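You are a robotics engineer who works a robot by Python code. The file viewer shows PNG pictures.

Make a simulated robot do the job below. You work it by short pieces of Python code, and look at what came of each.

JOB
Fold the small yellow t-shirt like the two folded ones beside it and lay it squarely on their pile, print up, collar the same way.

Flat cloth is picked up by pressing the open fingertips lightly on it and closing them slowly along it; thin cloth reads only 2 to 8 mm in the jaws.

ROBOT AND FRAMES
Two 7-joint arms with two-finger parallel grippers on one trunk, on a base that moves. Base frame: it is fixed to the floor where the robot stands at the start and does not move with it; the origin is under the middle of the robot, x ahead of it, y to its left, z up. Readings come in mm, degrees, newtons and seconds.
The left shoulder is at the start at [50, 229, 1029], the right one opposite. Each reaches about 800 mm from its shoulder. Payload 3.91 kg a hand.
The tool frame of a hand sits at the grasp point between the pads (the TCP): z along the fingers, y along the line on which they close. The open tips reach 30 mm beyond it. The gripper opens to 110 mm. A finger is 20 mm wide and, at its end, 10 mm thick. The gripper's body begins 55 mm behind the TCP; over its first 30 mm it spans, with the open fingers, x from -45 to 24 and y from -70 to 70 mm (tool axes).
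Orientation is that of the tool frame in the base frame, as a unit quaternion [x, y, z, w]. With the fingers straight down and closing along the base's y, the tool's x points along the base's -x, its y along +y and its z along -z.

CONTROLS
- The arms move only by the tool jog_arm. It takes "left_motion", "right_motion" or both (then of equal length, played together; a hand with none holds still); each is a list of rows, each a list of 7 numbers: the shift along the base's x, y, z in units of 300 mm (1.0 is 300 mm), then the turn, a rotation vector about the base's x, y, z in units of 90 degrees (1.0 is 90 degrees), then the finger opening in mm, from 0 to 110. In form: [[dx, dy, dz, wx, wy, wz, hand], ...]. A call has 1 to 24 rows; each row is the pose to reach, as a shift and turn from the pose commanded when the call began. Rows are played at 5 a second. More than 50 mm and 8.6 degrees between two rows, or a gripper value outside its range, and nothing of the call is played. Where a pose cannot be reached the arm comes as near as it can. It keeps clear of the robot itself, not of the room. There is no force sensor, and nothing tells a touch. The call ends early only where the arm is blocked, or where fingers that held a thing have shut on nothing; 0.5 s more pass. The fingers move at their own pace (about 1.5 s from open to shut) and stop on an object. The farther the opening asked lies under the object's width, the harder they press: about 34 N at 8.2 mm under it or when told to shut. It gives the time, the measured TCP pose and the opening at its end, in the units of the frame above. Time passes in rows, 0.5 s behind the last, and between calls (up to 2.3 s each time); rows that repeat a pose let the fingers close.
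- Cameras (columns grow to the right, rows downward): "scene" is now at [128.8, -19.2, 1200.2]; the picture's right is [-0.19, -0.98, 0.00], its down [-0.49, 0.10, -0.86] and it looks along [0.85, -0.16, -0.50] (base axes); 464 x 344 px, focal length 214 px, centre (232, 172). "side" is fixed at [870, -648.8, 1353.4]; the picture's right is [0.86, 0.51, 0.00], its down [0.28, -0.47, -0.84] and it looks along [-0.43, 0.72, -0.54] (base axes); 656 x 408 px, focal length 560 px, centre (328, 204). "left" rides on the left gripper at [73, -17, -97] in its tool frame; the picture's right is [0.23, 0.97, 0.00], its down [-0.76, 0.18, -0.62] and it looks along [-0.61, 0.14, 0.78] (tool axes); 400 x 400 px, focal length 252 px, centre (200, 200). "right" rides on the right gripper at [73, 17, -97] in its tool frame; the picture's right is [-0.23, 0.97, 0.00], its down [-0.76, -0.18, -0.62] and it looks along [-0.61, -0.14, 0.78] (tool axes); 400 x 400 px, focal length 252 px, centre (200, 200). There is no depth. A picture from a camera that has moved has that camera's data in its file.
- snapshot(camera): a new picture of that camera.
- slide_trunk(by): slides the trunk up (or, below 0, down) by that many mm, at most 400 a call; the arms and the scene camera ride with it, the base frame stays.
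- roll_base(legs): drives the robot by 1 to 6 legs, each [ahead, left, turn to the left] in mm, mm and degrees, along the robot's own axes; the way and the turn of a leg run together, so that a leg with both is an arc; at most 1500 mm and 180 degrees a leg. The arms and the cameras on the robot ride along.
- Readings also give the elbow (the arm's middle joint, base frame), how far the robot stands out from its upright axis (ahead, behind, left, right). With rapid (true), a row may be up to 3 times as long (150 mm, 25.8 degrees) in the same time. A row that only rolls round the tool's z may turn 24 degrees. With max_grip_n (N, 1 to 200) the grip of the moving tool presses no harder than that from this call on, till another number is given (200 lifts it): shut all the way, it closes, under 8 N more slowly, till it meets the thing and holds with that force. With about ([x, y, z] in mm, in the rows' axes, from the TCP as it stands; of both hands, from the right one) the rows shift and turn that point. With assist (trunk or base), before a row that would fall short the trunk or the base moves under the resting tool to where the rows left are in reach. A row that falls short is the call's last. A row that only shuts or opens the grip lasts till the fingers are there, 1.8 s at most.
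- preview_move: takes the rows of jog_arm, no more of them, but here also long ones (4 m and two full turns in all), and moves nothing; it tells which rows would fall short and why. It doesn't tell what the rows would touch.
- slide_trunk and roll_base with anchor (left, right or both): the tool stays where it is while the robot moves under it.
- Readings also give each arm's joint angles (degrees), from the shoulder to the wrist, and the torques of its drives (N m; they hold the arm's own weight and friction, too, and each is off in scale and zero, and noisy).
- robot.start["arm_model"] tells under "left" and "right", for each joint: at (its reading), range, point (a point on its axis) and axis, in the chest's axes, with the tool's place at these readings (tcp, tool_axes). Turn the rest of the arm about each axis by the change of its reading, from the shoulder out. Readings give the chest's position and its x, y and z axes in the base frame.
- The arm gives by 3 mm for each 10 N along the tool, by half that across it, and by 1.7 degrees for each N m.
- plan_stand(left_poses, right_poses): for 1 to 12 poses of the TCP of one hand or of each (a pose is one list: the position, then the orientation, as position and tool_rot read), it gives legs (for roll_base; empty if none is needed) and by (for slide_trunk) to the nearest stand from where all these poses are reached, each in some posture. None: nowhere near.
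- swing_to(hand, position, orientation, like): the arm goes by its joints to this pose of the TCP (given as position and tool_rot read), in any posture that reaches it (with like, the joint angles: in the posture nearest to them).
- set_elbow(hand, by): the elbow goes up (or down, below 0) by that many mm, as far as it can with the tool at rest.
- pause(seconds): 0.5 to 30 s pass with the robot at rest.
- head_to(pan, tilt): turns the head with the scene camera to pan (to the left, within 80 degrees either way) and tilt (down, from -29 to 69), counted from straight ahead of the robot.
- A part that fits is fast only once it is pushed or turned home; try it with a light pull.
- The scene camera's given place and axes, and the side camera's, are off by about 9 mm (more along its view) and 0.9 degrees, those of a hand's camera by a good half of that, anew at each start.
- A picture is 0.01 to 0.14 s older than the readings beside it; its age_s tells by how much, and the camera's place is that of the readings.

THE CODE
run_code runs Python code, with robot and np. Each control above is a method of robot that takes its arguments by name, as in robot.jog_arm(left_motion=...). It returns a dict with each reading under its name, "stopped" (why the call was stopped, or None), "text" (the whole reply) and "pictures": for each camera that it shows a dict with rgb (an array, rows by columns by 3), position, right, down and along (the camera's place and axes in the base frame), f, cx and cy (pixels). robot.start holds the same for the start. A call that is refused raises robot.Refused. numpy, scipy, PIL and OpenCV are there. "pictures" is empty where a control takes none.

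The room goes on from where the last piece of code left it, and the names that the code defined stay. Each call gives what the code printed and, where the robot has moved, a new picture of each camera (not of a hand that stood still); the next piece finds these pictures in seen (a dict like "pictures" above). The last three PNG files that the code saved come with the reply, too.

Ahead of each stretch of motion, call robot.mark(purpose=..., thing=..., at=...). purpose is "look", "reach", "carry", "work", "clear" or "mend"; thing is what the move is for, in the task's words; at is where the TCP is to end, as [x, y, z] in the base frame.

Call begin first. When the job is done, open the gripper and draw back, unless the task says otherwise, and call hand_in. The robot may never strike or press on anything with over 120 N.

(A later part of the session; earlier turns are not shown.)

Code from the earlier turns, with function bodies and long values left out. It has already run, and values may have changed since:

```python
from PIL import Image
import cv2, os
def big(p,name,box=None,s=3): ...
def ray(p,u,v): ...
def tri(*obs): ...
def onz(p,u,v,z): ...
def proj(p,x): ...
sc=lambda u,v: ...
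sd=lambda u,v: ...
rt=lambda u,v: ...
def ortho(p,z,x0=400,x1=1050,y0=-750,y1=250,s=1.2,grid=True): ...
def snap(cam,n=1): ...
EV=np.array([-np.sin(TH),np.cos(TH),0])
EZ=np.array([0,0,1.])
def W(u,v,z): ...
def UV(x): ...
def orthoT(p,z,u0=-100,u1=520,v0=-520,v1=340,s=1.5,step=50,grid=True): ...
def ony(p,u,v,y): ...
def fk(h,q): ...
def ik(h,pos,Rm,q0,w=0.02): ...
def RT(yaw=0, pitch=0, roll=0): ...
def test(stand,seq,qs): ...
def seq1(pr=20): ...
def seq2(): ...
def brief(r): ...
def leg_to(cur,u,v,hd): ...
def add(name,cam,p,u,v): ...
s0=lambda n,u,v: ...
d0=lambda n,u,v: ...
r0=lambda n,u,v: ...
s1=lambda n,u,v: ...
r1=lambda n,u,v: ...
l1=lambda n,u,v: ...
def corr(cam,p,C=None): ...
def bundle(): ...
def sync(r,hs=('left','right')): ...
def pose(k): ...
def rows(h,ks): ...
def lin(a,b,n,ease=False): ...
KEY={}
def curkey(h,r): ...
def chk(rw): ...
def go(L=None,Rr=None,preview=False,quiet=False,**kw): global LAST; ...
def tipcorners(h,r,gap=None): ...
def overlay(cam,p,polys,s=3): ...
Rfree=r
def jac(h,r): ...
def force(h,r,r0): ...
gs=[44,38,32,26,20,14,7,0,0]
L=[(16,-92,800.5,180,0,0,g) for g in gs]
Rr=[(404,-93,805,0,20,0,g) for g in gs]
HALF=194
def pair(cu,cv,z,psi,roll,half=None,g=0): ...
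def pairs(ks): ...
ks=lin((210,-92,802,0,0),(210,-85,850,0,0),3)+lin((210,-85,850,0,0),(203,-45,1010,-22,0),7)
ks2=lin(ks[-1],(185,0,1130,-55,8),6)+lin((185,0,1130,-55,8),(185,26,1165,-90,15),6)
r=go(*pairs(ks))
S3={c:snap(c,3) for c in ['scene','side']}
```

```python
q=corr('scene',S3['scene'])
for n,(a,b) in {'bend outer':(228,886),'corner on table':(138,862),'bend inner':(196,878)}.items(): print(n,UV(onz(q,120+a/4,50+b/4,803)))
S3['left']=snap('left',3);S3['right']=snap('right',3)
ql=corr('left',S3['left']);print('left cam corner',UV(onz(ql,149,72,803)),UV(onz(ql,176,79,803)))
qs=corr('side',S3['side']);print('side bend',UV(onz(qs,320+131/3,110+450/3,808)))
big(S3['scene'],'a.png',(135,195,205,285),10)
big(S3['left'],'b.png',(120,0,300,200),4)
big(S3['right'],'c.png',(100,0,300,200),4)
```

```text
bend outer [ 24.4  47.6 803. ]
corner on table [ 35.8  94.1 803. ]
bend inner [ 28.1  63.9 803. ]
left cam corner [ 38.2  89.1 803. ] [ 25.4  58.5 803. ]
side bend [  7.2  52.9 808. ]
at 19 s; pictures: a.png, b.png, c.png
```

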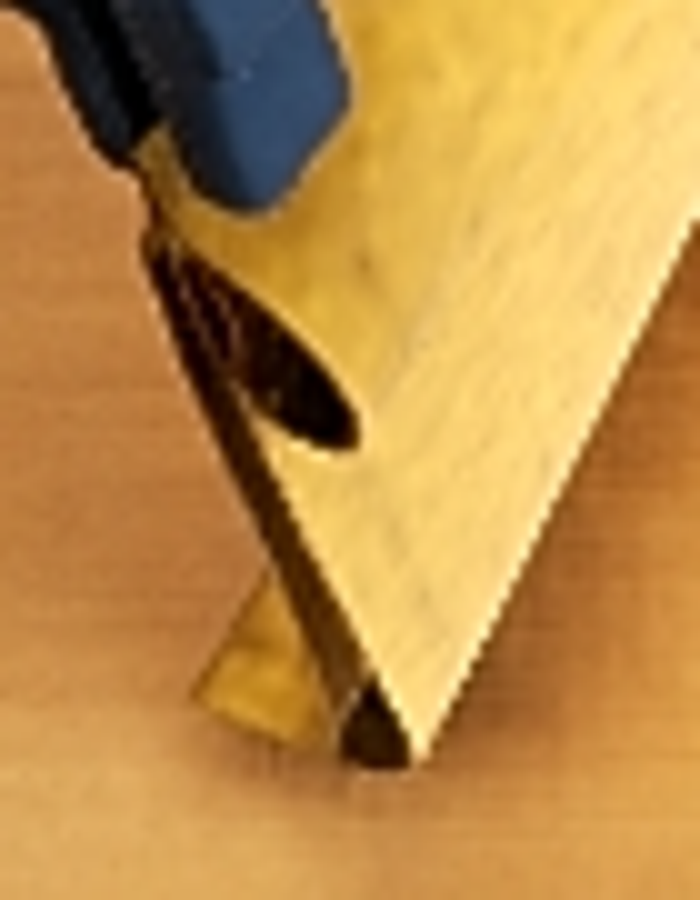

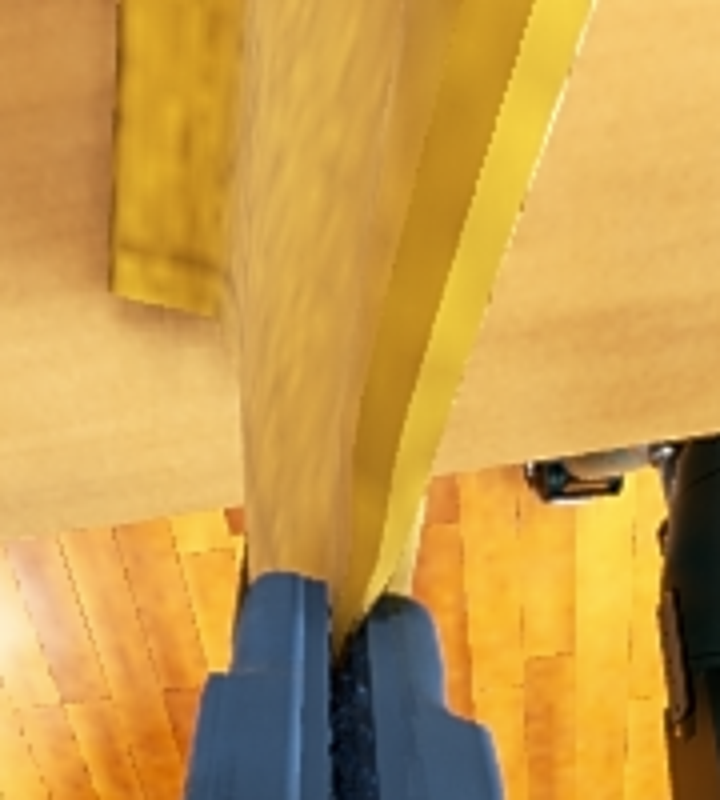

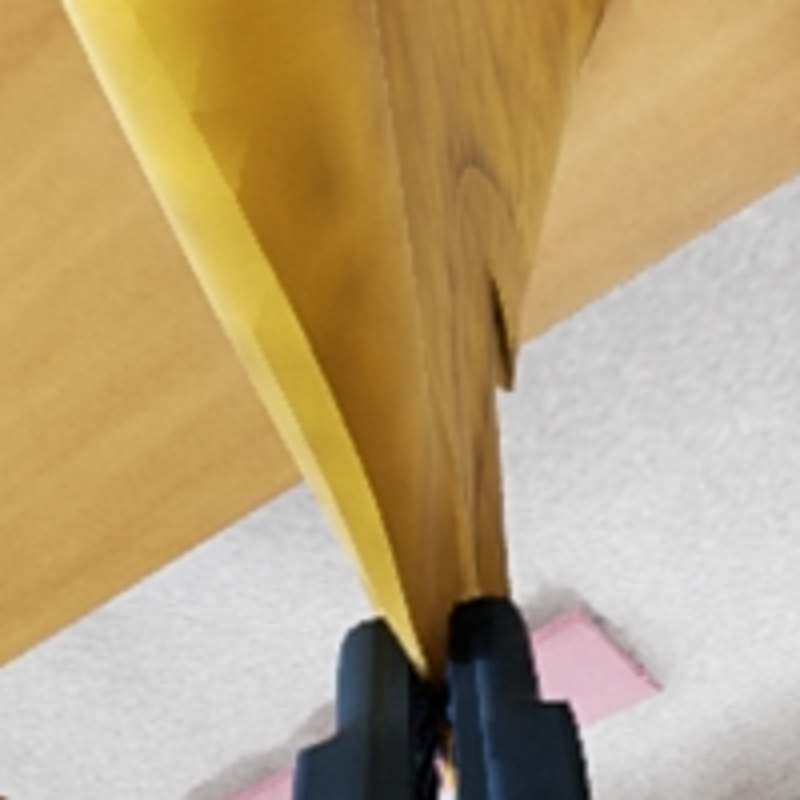

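```python
k0=ks[-1]
ks2=lin(k0,(160,0,1125,-55,4),6)+lin((160,0,1125,-55,4),(125,26,1165,-90,8),7)
ks3=lin(ks2[-1],(340,26,975,-90,8),10)
go(*pairs(ks2+ks3),preview=True)
r=go(*pairs(ks2))
```

```text
{'left_motion': (np.float64(30.8), np.float64(5.5)), 'right_motion': (np.float64(29.0), np.float64(5.5))}
every row is in reach
stopped None t 21.8
left tip [ 125.4  220.4 1165. ] want [ 125.  220. 1165.] gap 3.4 q [143.8, 56.4, -104.3, 100.7, -60.7, 108.8, -44.1] tau [9.2, -6.69, 4.69, -3.02, -0.06, -0.26, 0.18]
right tip [ 124.3 -168.5 1171.1] want [ 125. -168. 1171.] gap 3.6 q [155.1, 11.9, -120.5, 89.8, -44.4, 100.0, -32.1] tau [9.81, 2.2, 3.63, -5.43, -0.29, 0.36, 0.01]
at 22 s; pictures: scene, right, left, side
```

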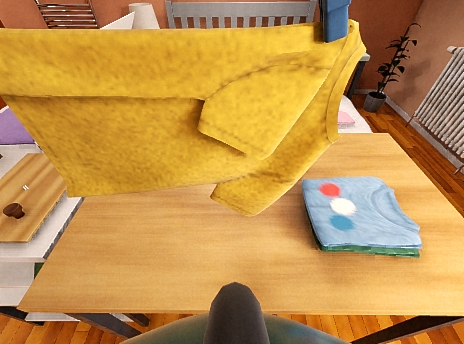

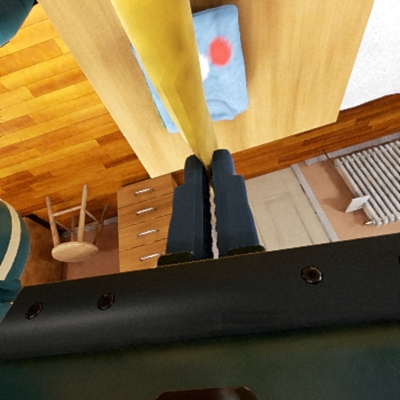

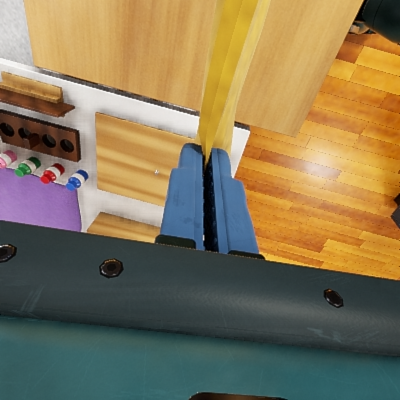

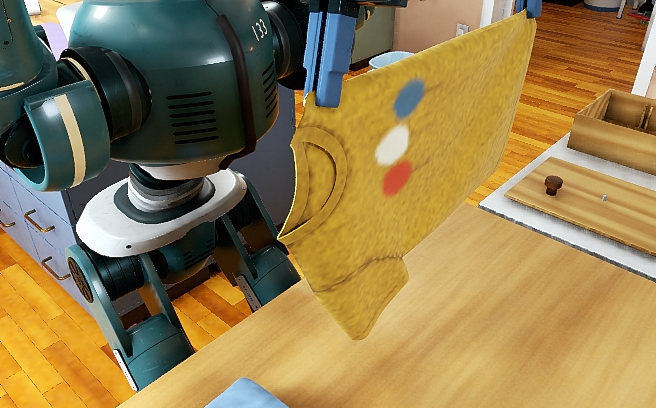

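```python
S4={c:snap(c,2) for c in ['scene','side']}
qs=corr('scene',S4['scene']);qd=corr('side',S4['side'])
def vertT(p,u,v0=-280,v1=300,z0=780,z1=1220,s=2,step=50):
    H=int((z1-z0)*s);Wd=int((v1-v0)*s)
    Z,V=np.meshgrid(z1-np.arange(H)/s,v1-np.arange(Wd)/s,indexing='ij')
    D=W(u,0,0)+Z[...,None]*EZ+V[...,None]*EV-p['position']
    zz=D@p['along'];zz[zz<1]=1
    a=p['cx']+p['f']*(D@p['right'])/zz-0.5;b=p['cy']+p['f']*(D@p['down'])/zz-0.5
    im=np.ascontiguousarray(cv2.remap(p['rgb'],a.astype('f4'),b.astype('f4'),cv2.INTER_CUBIC));g=im.copy()
    for x in range(int(np.ceil(z0/step)*step),z1+1,step):
        rr=int((z1-x)*s);cv2.line(g,(0,rr),(Wd,rr),(0,0,0),1);cv2.putText(im,str(x),(2,rr-3),0,0.45,(0,0,255),1)
    for y in range(int(np.ceil(v0/step)*step),v1+1,step):
        c=int((v1-y)*s);cv2.line(g,(c,0),(c,H),(0,0,0),1);cv2.putText(im,str(y),(c+2,12),0,0.45,(0,0,255),1)
    return cv2.addWeighted(im,0.7,g,0.3,0)
def tr(*o):
    x,e=tri(*o);return UV(x),e
print('sleeve tip',tr((qs,251,216),(qd,358,340)))
print('sleeve low',tr((qs,210,197),(qd,409,279)))
print('hem corner',tr((qs,70,197),(qd,497,168)))
print('neck low',tr((qs,337,141),(qd,278,238)))
Image.fromarray(vertT(qs,126)).save('a.png');Image.fromarray(vertT(qd,128)).save('b.png')
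```

```text
sleeve tip (array([ 125.6, -101. ,  838. ]), [2.0, 2.0])
sleeve low (array([136.7, -15.8, 889.5]), [1.7, 1.7])
hem corner (array([111.1, 237.8, 929.8]), [5.2, 5.2])
neck low (array([ 111.3, -209.1, 1047.5]), [1.9, 1.9])
at 24 s; pictures: a.png, b.png
```

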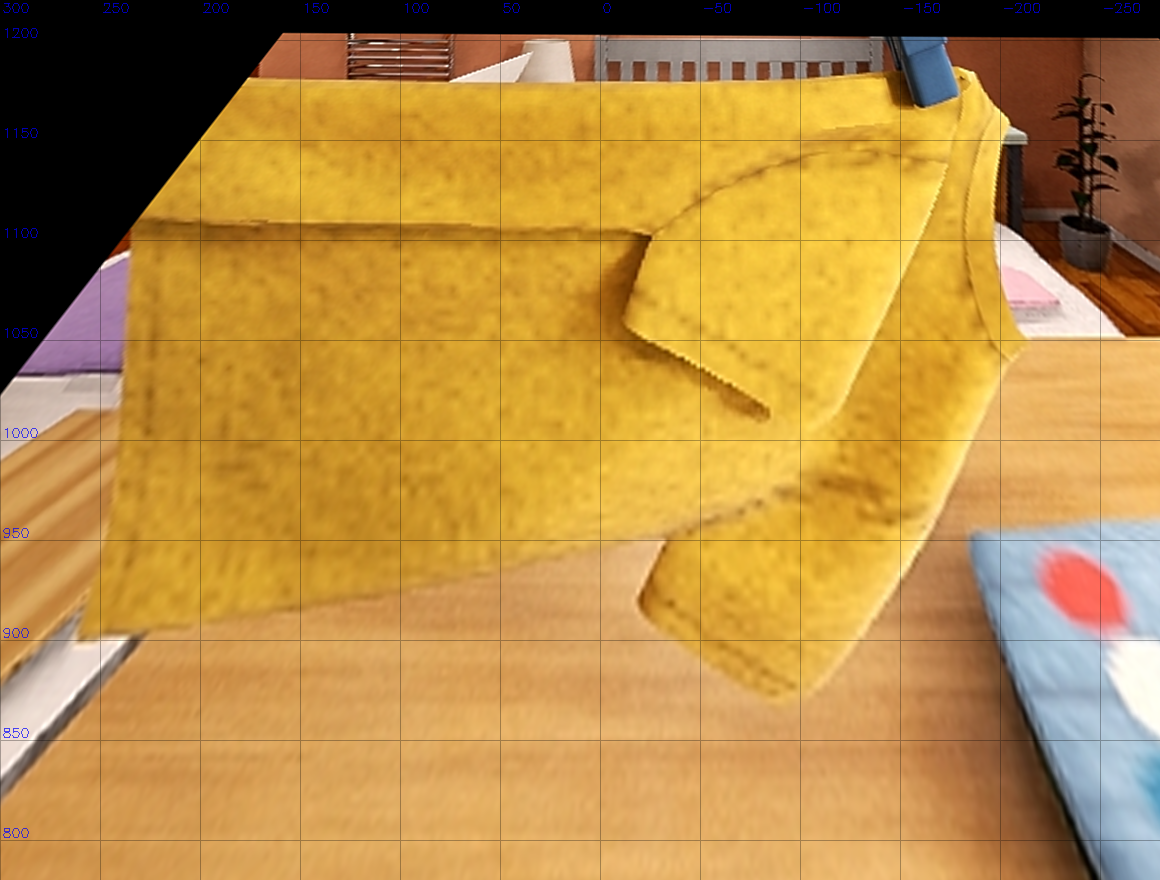

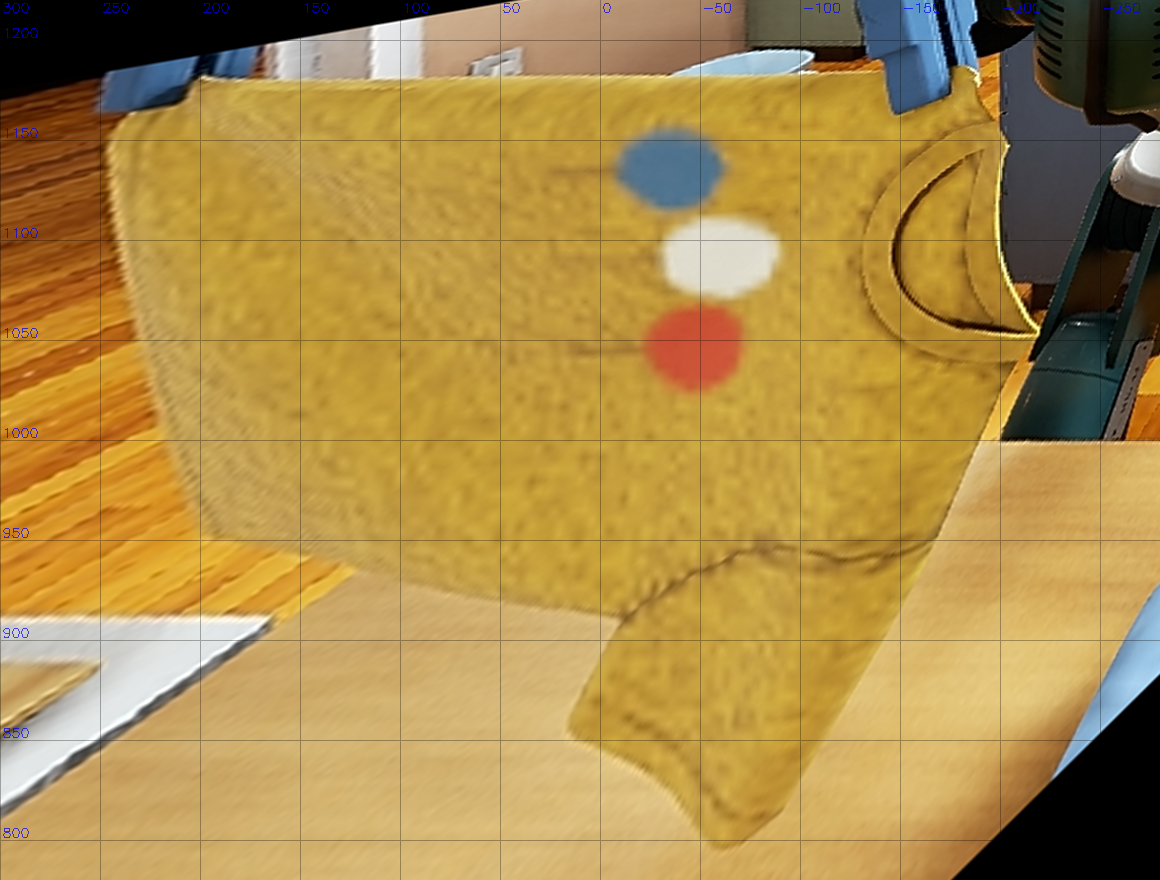

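```python
k0=ks2[-1]
ks3=lin(k0,(160,26,1130,-90,8),2)+lin((160,26,1130,-90,8),(205,26,1102,-90,8),2)+lin((205,26,1102,-90,8),(275,26,1036,-90,8),4)+lin((275,26,1036,-90,8),(335,26,972,-90,8),4)
robot.mark(purpose='work',thing='yellow t-shirt',at=pose(pair(*ks3[-1])[1])[0].round().tolist())
r=go(*pairs(ks3))
S5={c:snap(c,2) for c in ['scene','side']}
big(S5['scene'],'a.png',(50,60,370,260),4)
Image.fromarray(orthoT(corr('scene',S5['scene']),804,u0=0,u1=450,v0=-300,v1=320,s=2)).save('b.png')
```

```text
stopped None t 26.9
left tip [334.9 220.3 971.5] want [335. 220. 972.] gap 3.4 q [112.7, 37.9, -113.3, 68.8, -74.1, 81.3, -62.8] tau [16.28, -2.46, 5.16, -1.8, 0.07, -0.29, 0.18]
right tip [ 334.4 -168.   978.1] want [ 335. -168.  978.] gap 3.6 q [115.8, -0.1, -126.7, 53.8, -67.0, 87.7, -45.1] tau [18.62, 2.75, 4.29, -4.04, -0.38, 0.13, 0.11]
at 27 s; pictures: scene, right, left, side, a.png, b.png
```

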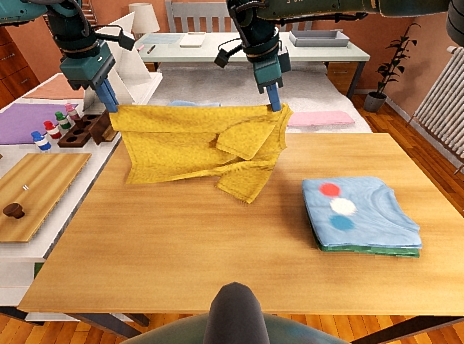

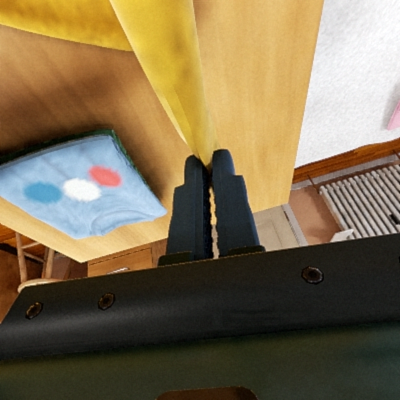

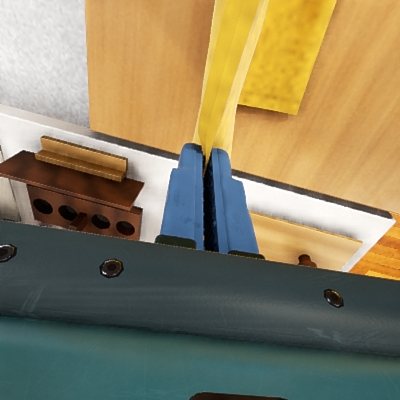

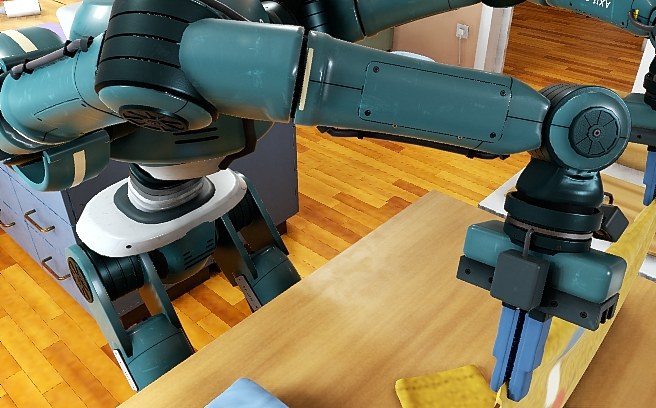

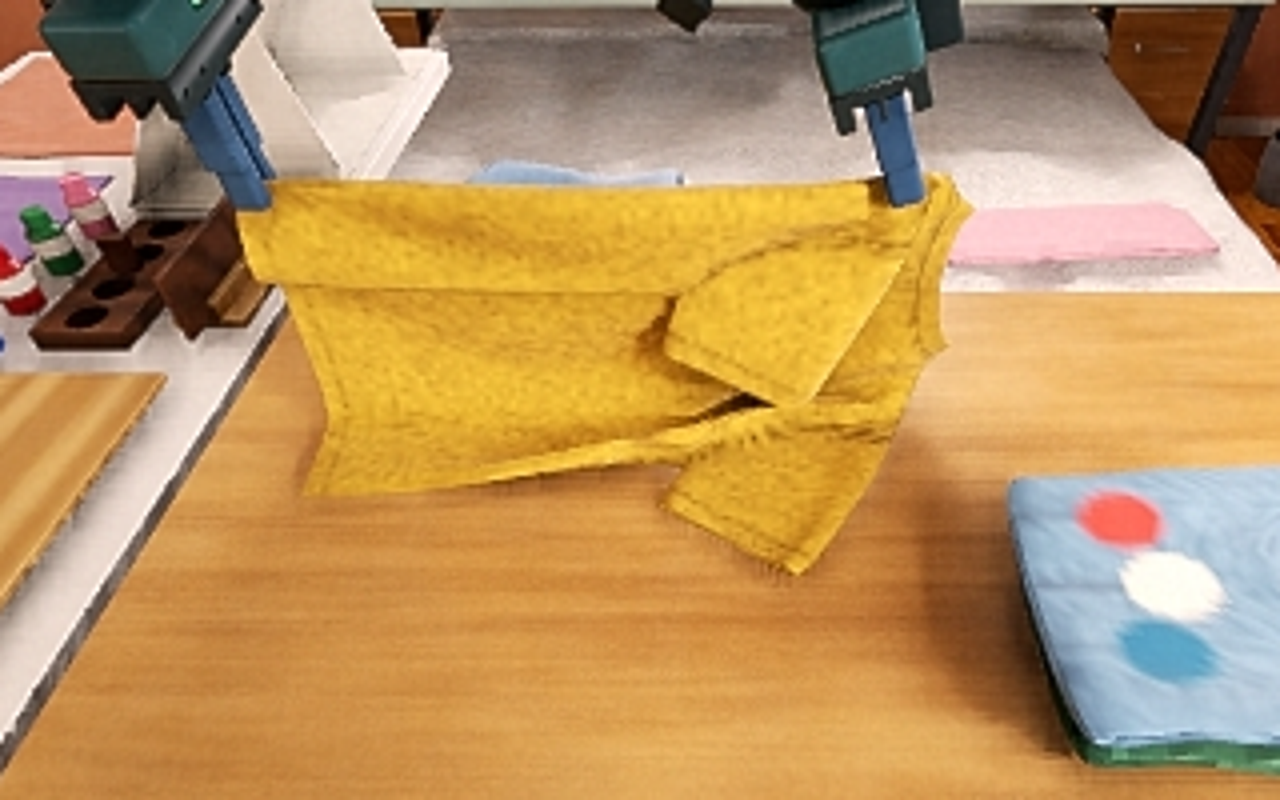

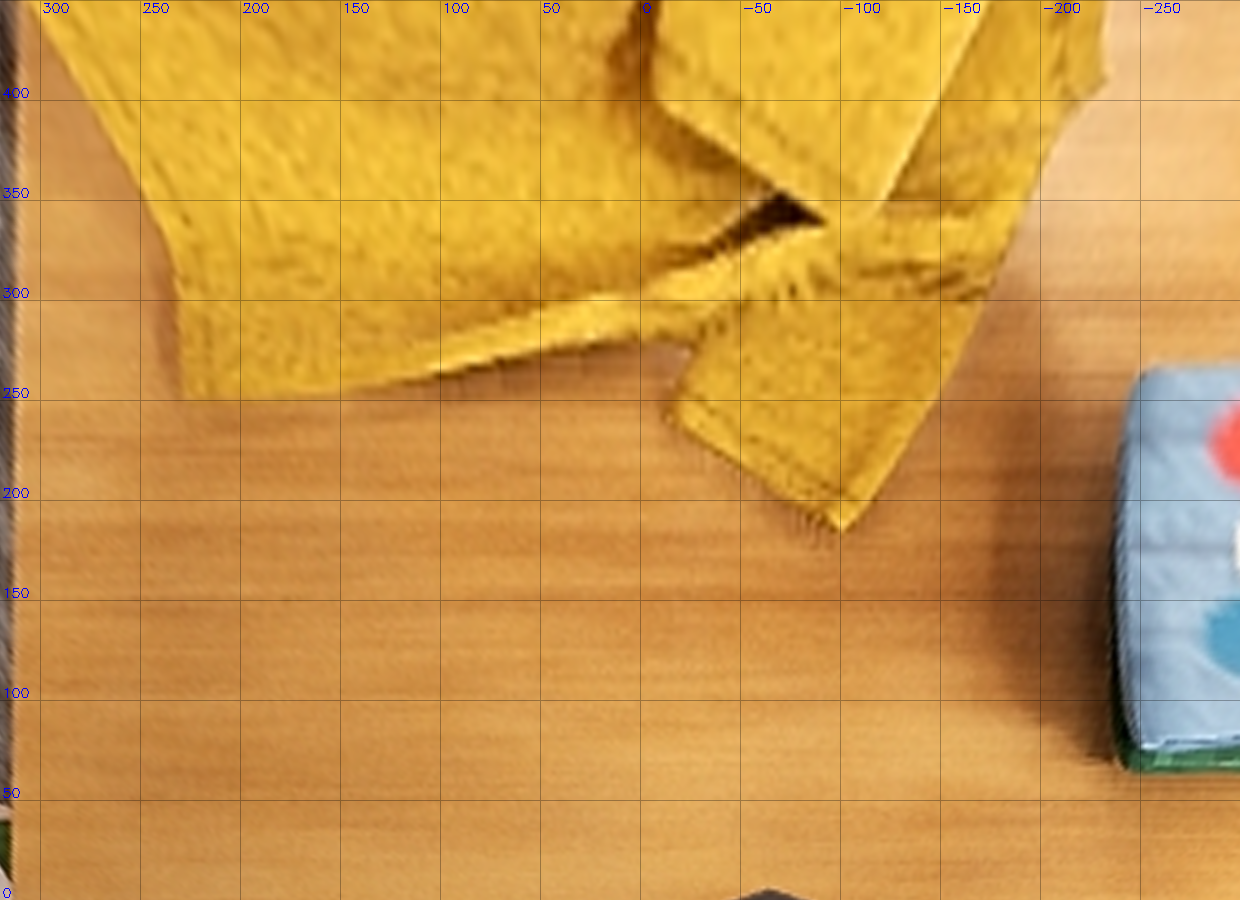

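```python
k0=ks3[-1]
ks4=lin(k0,(392,26,975,-90,24),4)
go(*pairs(ks4),preview=True)
r=go(*pairs(ks4))
S5={c:snap(c,2) for c in ['scene','side']}
big(S5['scene'],'a.png',(90,70,330,220),5)
Image.fromarray(orthoT(corr('scene',S5['scene']),804,u0=100,u1=480,v0=-300,v1=320,s=2)).save('b.png')
```

```text
{'left_motion': (np.float64(12.3), np.float64(4.0)), 'right_motion': (np.float64(12.4), np.float64(4.0))}
every row is in reach
stopped None t 29.7
left tip [391.3 219.9 975.3] want [392. 220. 975.] gap 3.4 q [111.4, 38.6, -112.9, 70.1, -83.3, 66.4, -59.5] tau [16.51, -2.37, 5.26, -1.97, -0.06, -0.56, 0.17]
right tip [ 391.9 -167.8  981.6] want [ 392. -168.  981.] gap 3.6 q [114.5, -0.1, -126.7, 54.0, -79.5, 76.9, -37.2] tau [18.37, 1.71, 4.28, -4.41, -0.6, 0.0, 0.04]
at 30 s; pictures: scene, right, left, side, a.png, b.png
```

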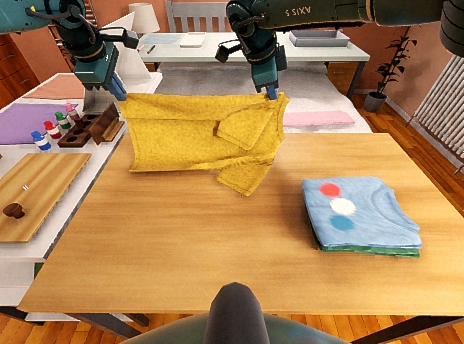

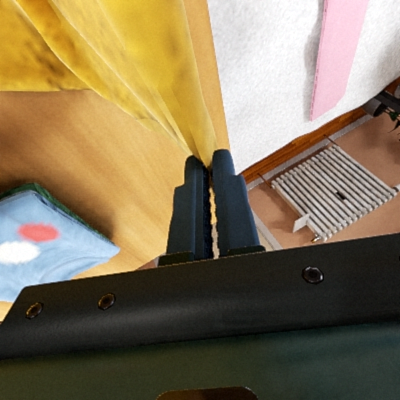

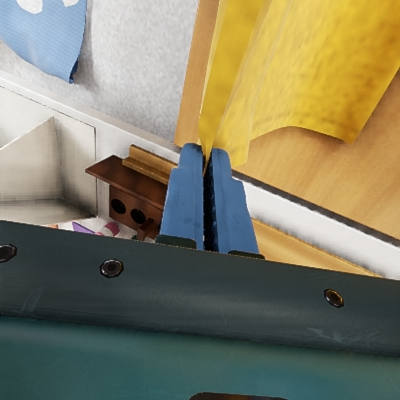

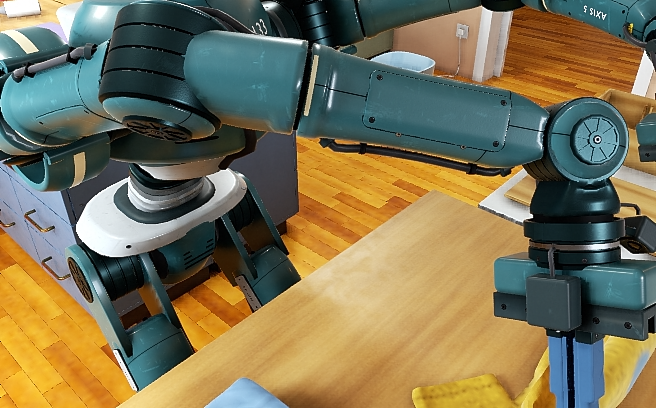

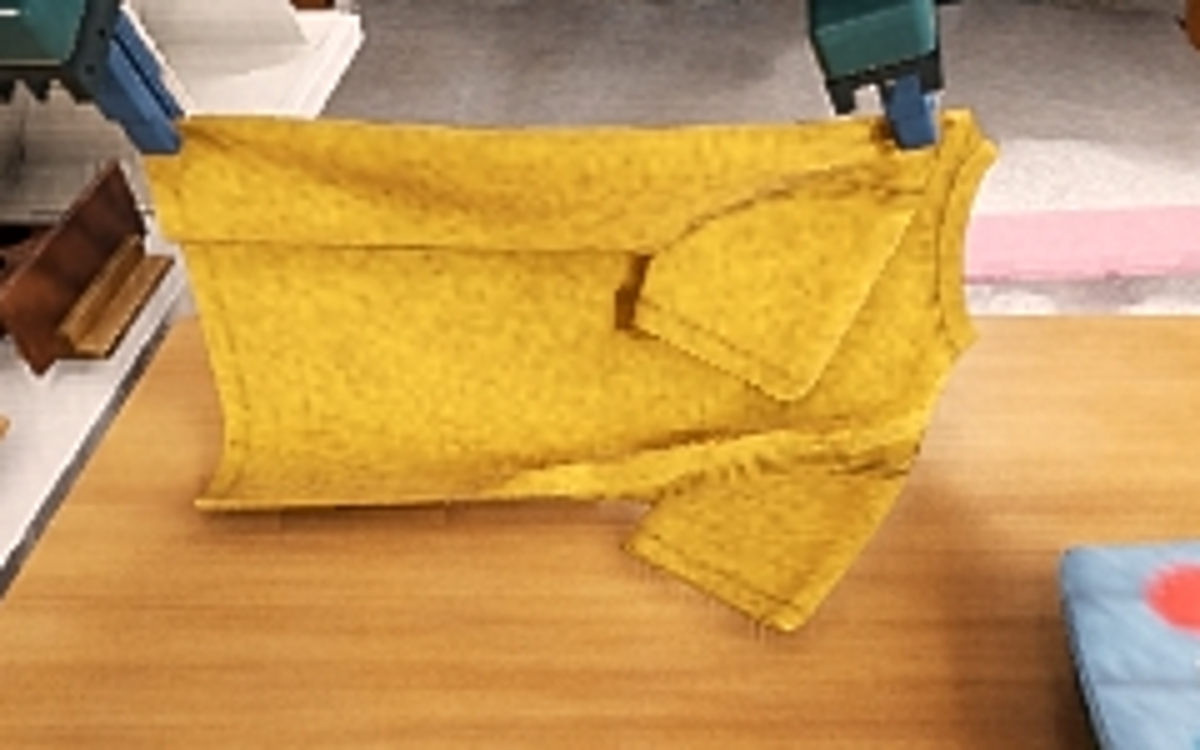

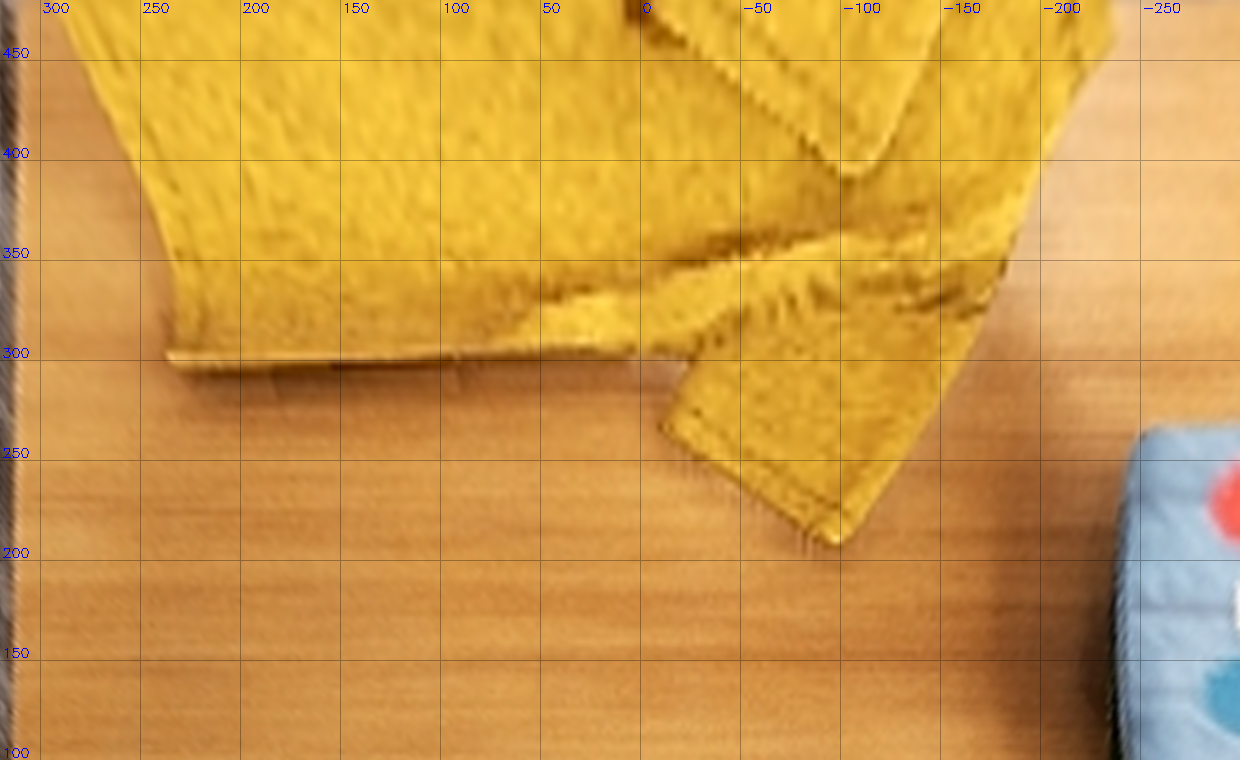

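```python
print('hem corner',tr((corr('scene',S5['scene']),90+196/5,70+505/5),(corr('left',seen['left']),351,144)))
k0=ks4[-1]
ks5=lin(k0,(358,26,967,-90,25),2)+lin((358,26,967,-90,25),(336,26,950,-90,26),2)+lin((336,26,950,-90,26),(232,26,842,-90,36),8)+lin((232,26,842,-90,36),(212,26,820,-90,38),3)
go(*pairs(ks5),preview=True)
robot.mark(purpose='work',thing='yellow t-shirt',at=pose(pair(*ks5[-1])[1])[0].round().tolist())
r=go(*pairs(ks5))
S6={c:snap(c,2) for c in ['scene','side']}
big(S6['scene'],'a.png',(80,110,320,240),5)
Image.fromarray(orthoT(corr('scene',S6['scene']),810,u0=100,u1=480,v0=-300,v1=320,s=2)).save('b.png')
```

```text
hem corner (array([290.5, 226.6, 813.2]), [1.8, 1.8])
{'left_motion': (np.float64(19.4), np.float64(1.3)), 'right_motion': (np.float64(19.3), np.float64(1.3))}
every row is in reach
stopped None t 33.4
left tip [211.5 219.8 820.5] want [212. 220. 820.] gap 3.4 q [100.0, 68.8, -124.2, 126.2, -142.9, 53.8, -10.6] tau [9.73, -2.25, 5.08, 0.32, -0.24, -0.21, 0.13]
right tip [ 211.8 -167.6  826. ] want [ 212. -168.  826.] gap 3.6 q [108.4, 7.6, -130.4, 111.9, -118.1, 79.0, 28.1] tau [13.91, 1.03, 5.7, -1.56, -0.35, 0.55, -0.02]
at 33 s; pictures: scene, right, left, side, a.png, b.png
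```

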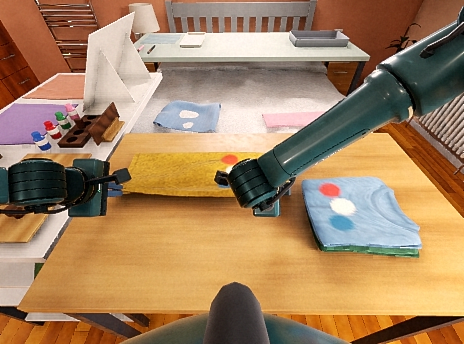

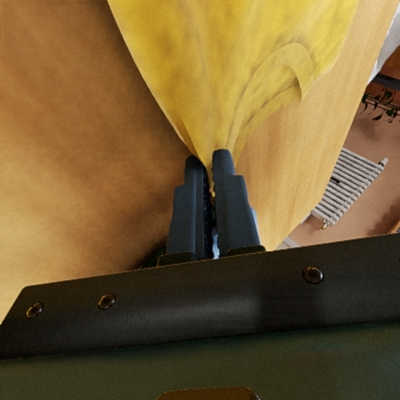

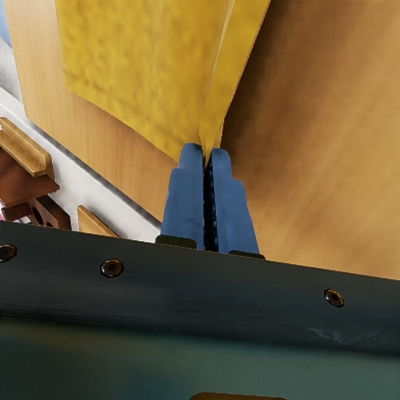

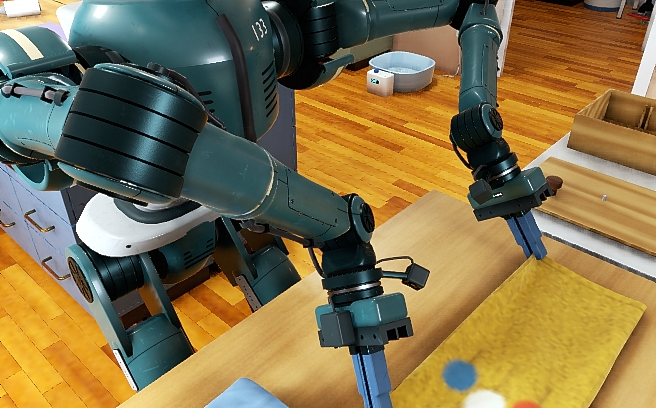

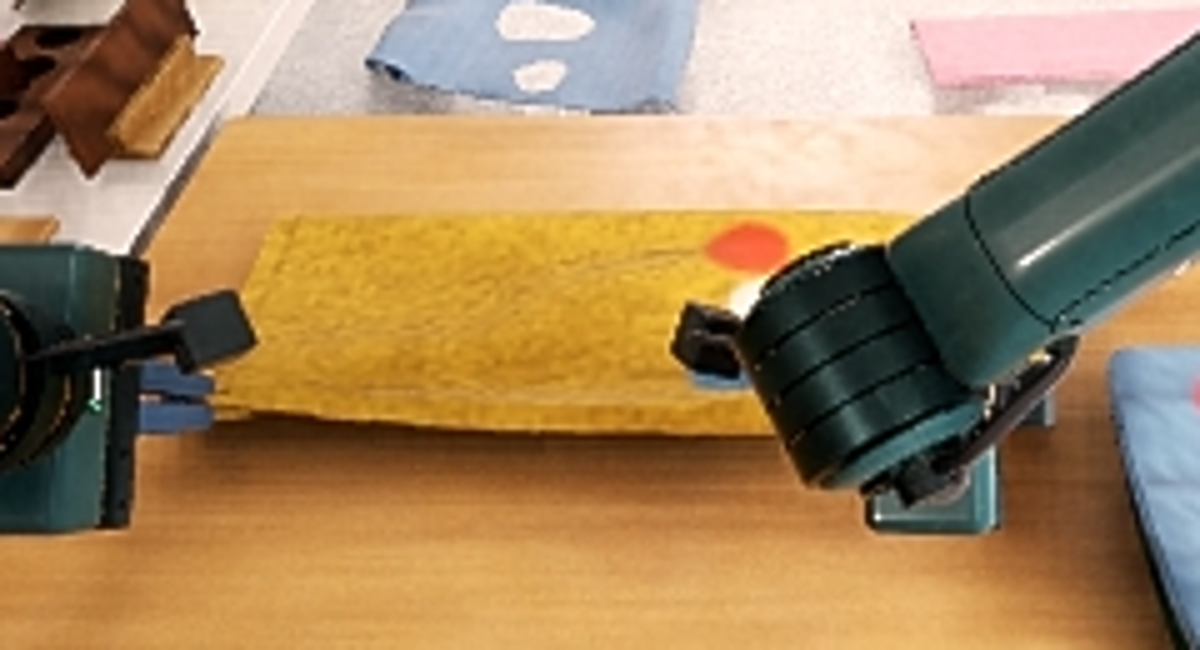

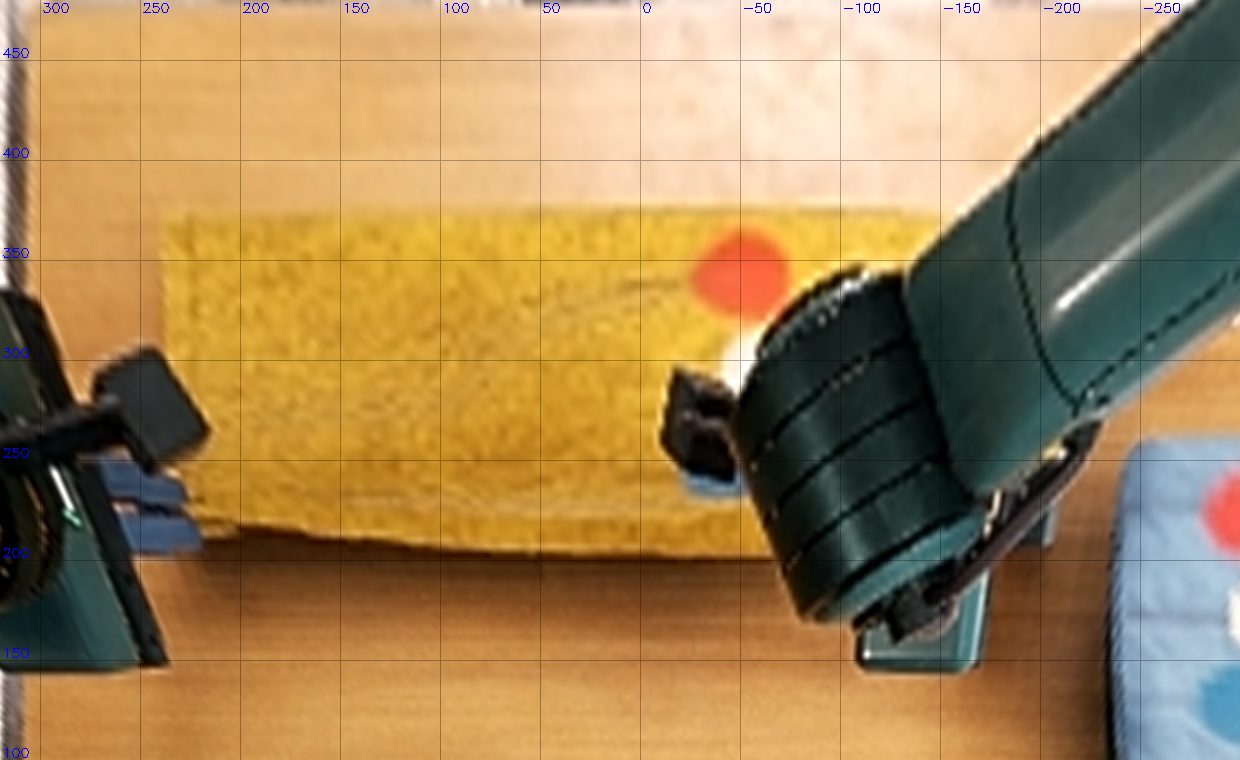

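```python
qs=corr('scene',S6['scene']);qd=corr('side',S6['side'])
Image.fromarray(orthoT(qd,812,u0=100,u1=480,v0=-300,v1=320,s=2)).save('b.png')
big(S6['side'],'a.png',(360,220,656,408),4)
print('far hem corner',tr((qs,80+272/5,110+217/5),(qd,646,305),(corr('left',seen['left']),66,88)))
```

```text
far hem corner (array([365.3, 234. , 814.1]), [4.1, 0.4, 4.2])
at 33 s; pictures: b.png, a.png
```

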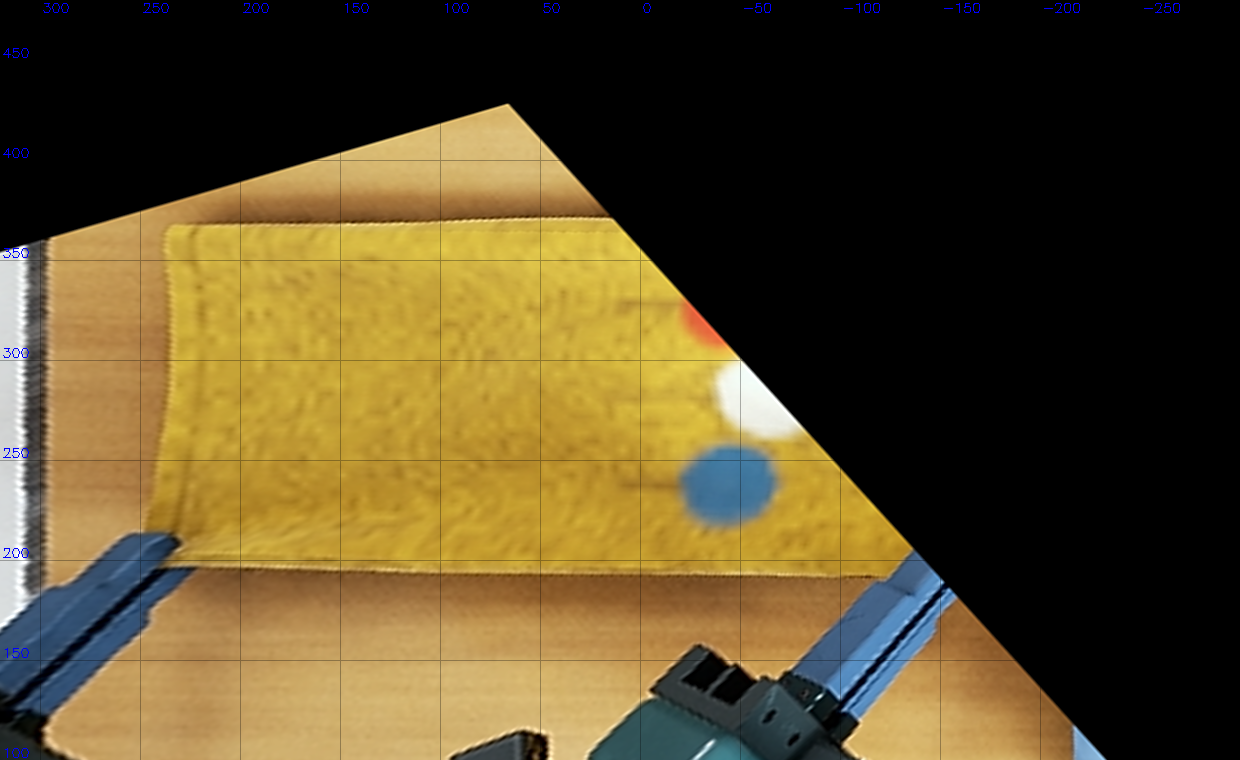

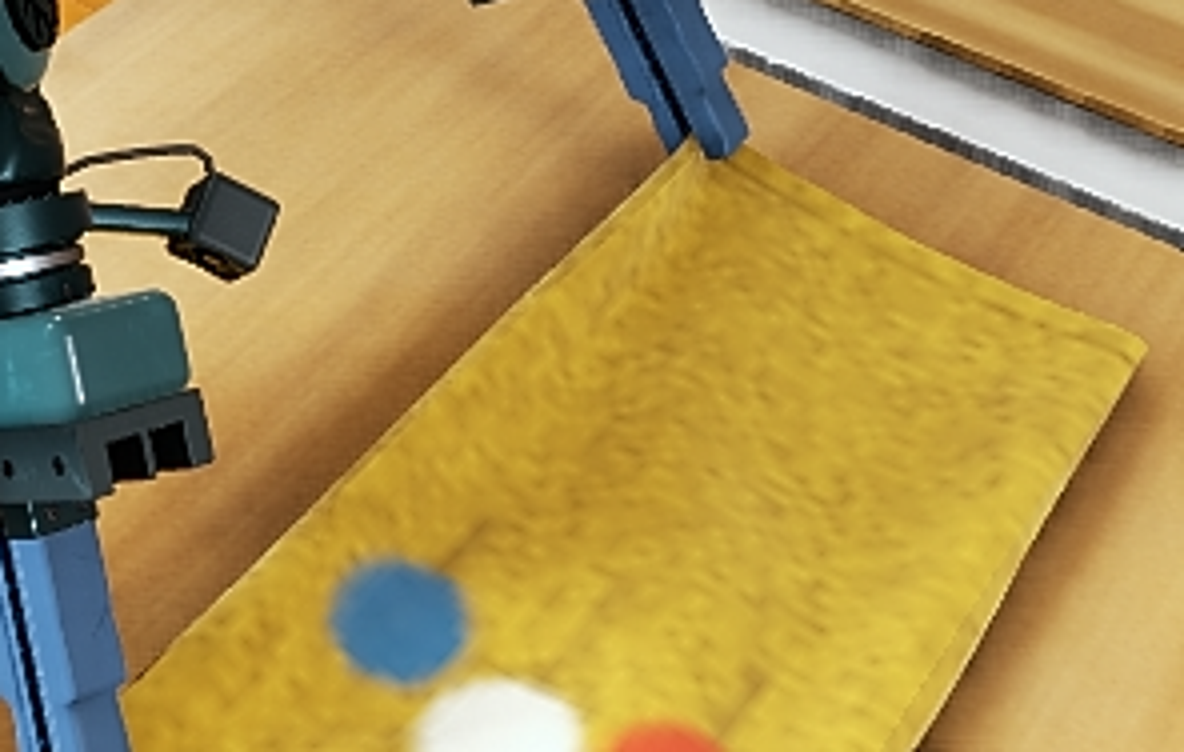

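```python
kl,kr=KEY['left'].copy(),KEY['right'].copy()
def mod(k,**d):
    k=np.array(k,float)
    for n,x in d.items(): k[['u','v','z','yaw','pitch','roll','g'].index(n)]=x
    return k
l1_,r1_=mod(kl,u=204,z=817),mod(kr,u=208,z=823)
r=go(lin(kl,l1_,2),lin(kr,r1_,2))
robot.mark(purpose='clear',thing='yellow t-shirt',at=pose(mod(r1_,u=150,z=890))[0].round().tolist())
l2,r2=mod(l1_,g=22),mod(r1_,g=22)
l3,r3=mod(l2,u=175,z=835),mod(r2,u=179,z=841)
l4,r4=mod(l3,u=185,v=205,z=900,roll=-20,g=40),mod(r3,u=160,v=-165,z=895,roll=20,g=40)
L=[l2,l2]+lin(l2,l3,3)+lin(l3,l4,3);Rr=[r2,r2]+lin(r2,r3,3)+lin(r3,r4,3)
r=go(L,Rr)
S7={c:snap(c,2) for c in ['scene','side','left','right']}
Image.fromarray(orthoT(corr('scene',S7['scene']),812,u0=100,u1=480,v0=-300,v1=320,s=2)).save('a.png')
Image.fromarray(orthoT(corr('side',S7['side']),812,u0=100,u1=480,v0=-300,v1=320,s=2)).save('b.png')
```

```text
stopped None t 34.3
left tip [203.4 220.8 816.8] want [204. 220. 817.] gap 3.4 q [95.6, 70.6, -120.3, 127.6, -144.4, 54.9, -11.4] tau [9.66, -2.23, 4.99, 0.35, -0.24, -0.28, 0.16]
right tip [ 207.7 -167.7  823.2] want [ 208. -168.  823.] gap 3.6 q [108.0, 7.4, -130.6, 112.4, -118.5, 79.3, 29.0] tau [14.0, 0.96, 5.5, -0.98, -0.49, 0.68, 0.1]
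stopped None t 36.9
left tip [184.8 205.7 900.3] want [185. 205. 900.] gap 39.8 q [111.8, 66.0, -113.5, 123.5, -101.7, 71.6, -30.8] tau [9.7, -3.92, 5.63, -0.95, -0.01, -0.23, 0.17]
right tip [ 159.3 -164.9  895.8] want [ 160. -165.  895.] gap 39.8 q [116.5, 14.8, -118.1, 114.6, -92.2, 83.0, 8.8] tau [13.02, 0.77, 6.0, -2.24, -0.43, 0.36, 0.06]
at 37 s; pictures: scene, right, left, side, a.png, b.png
```

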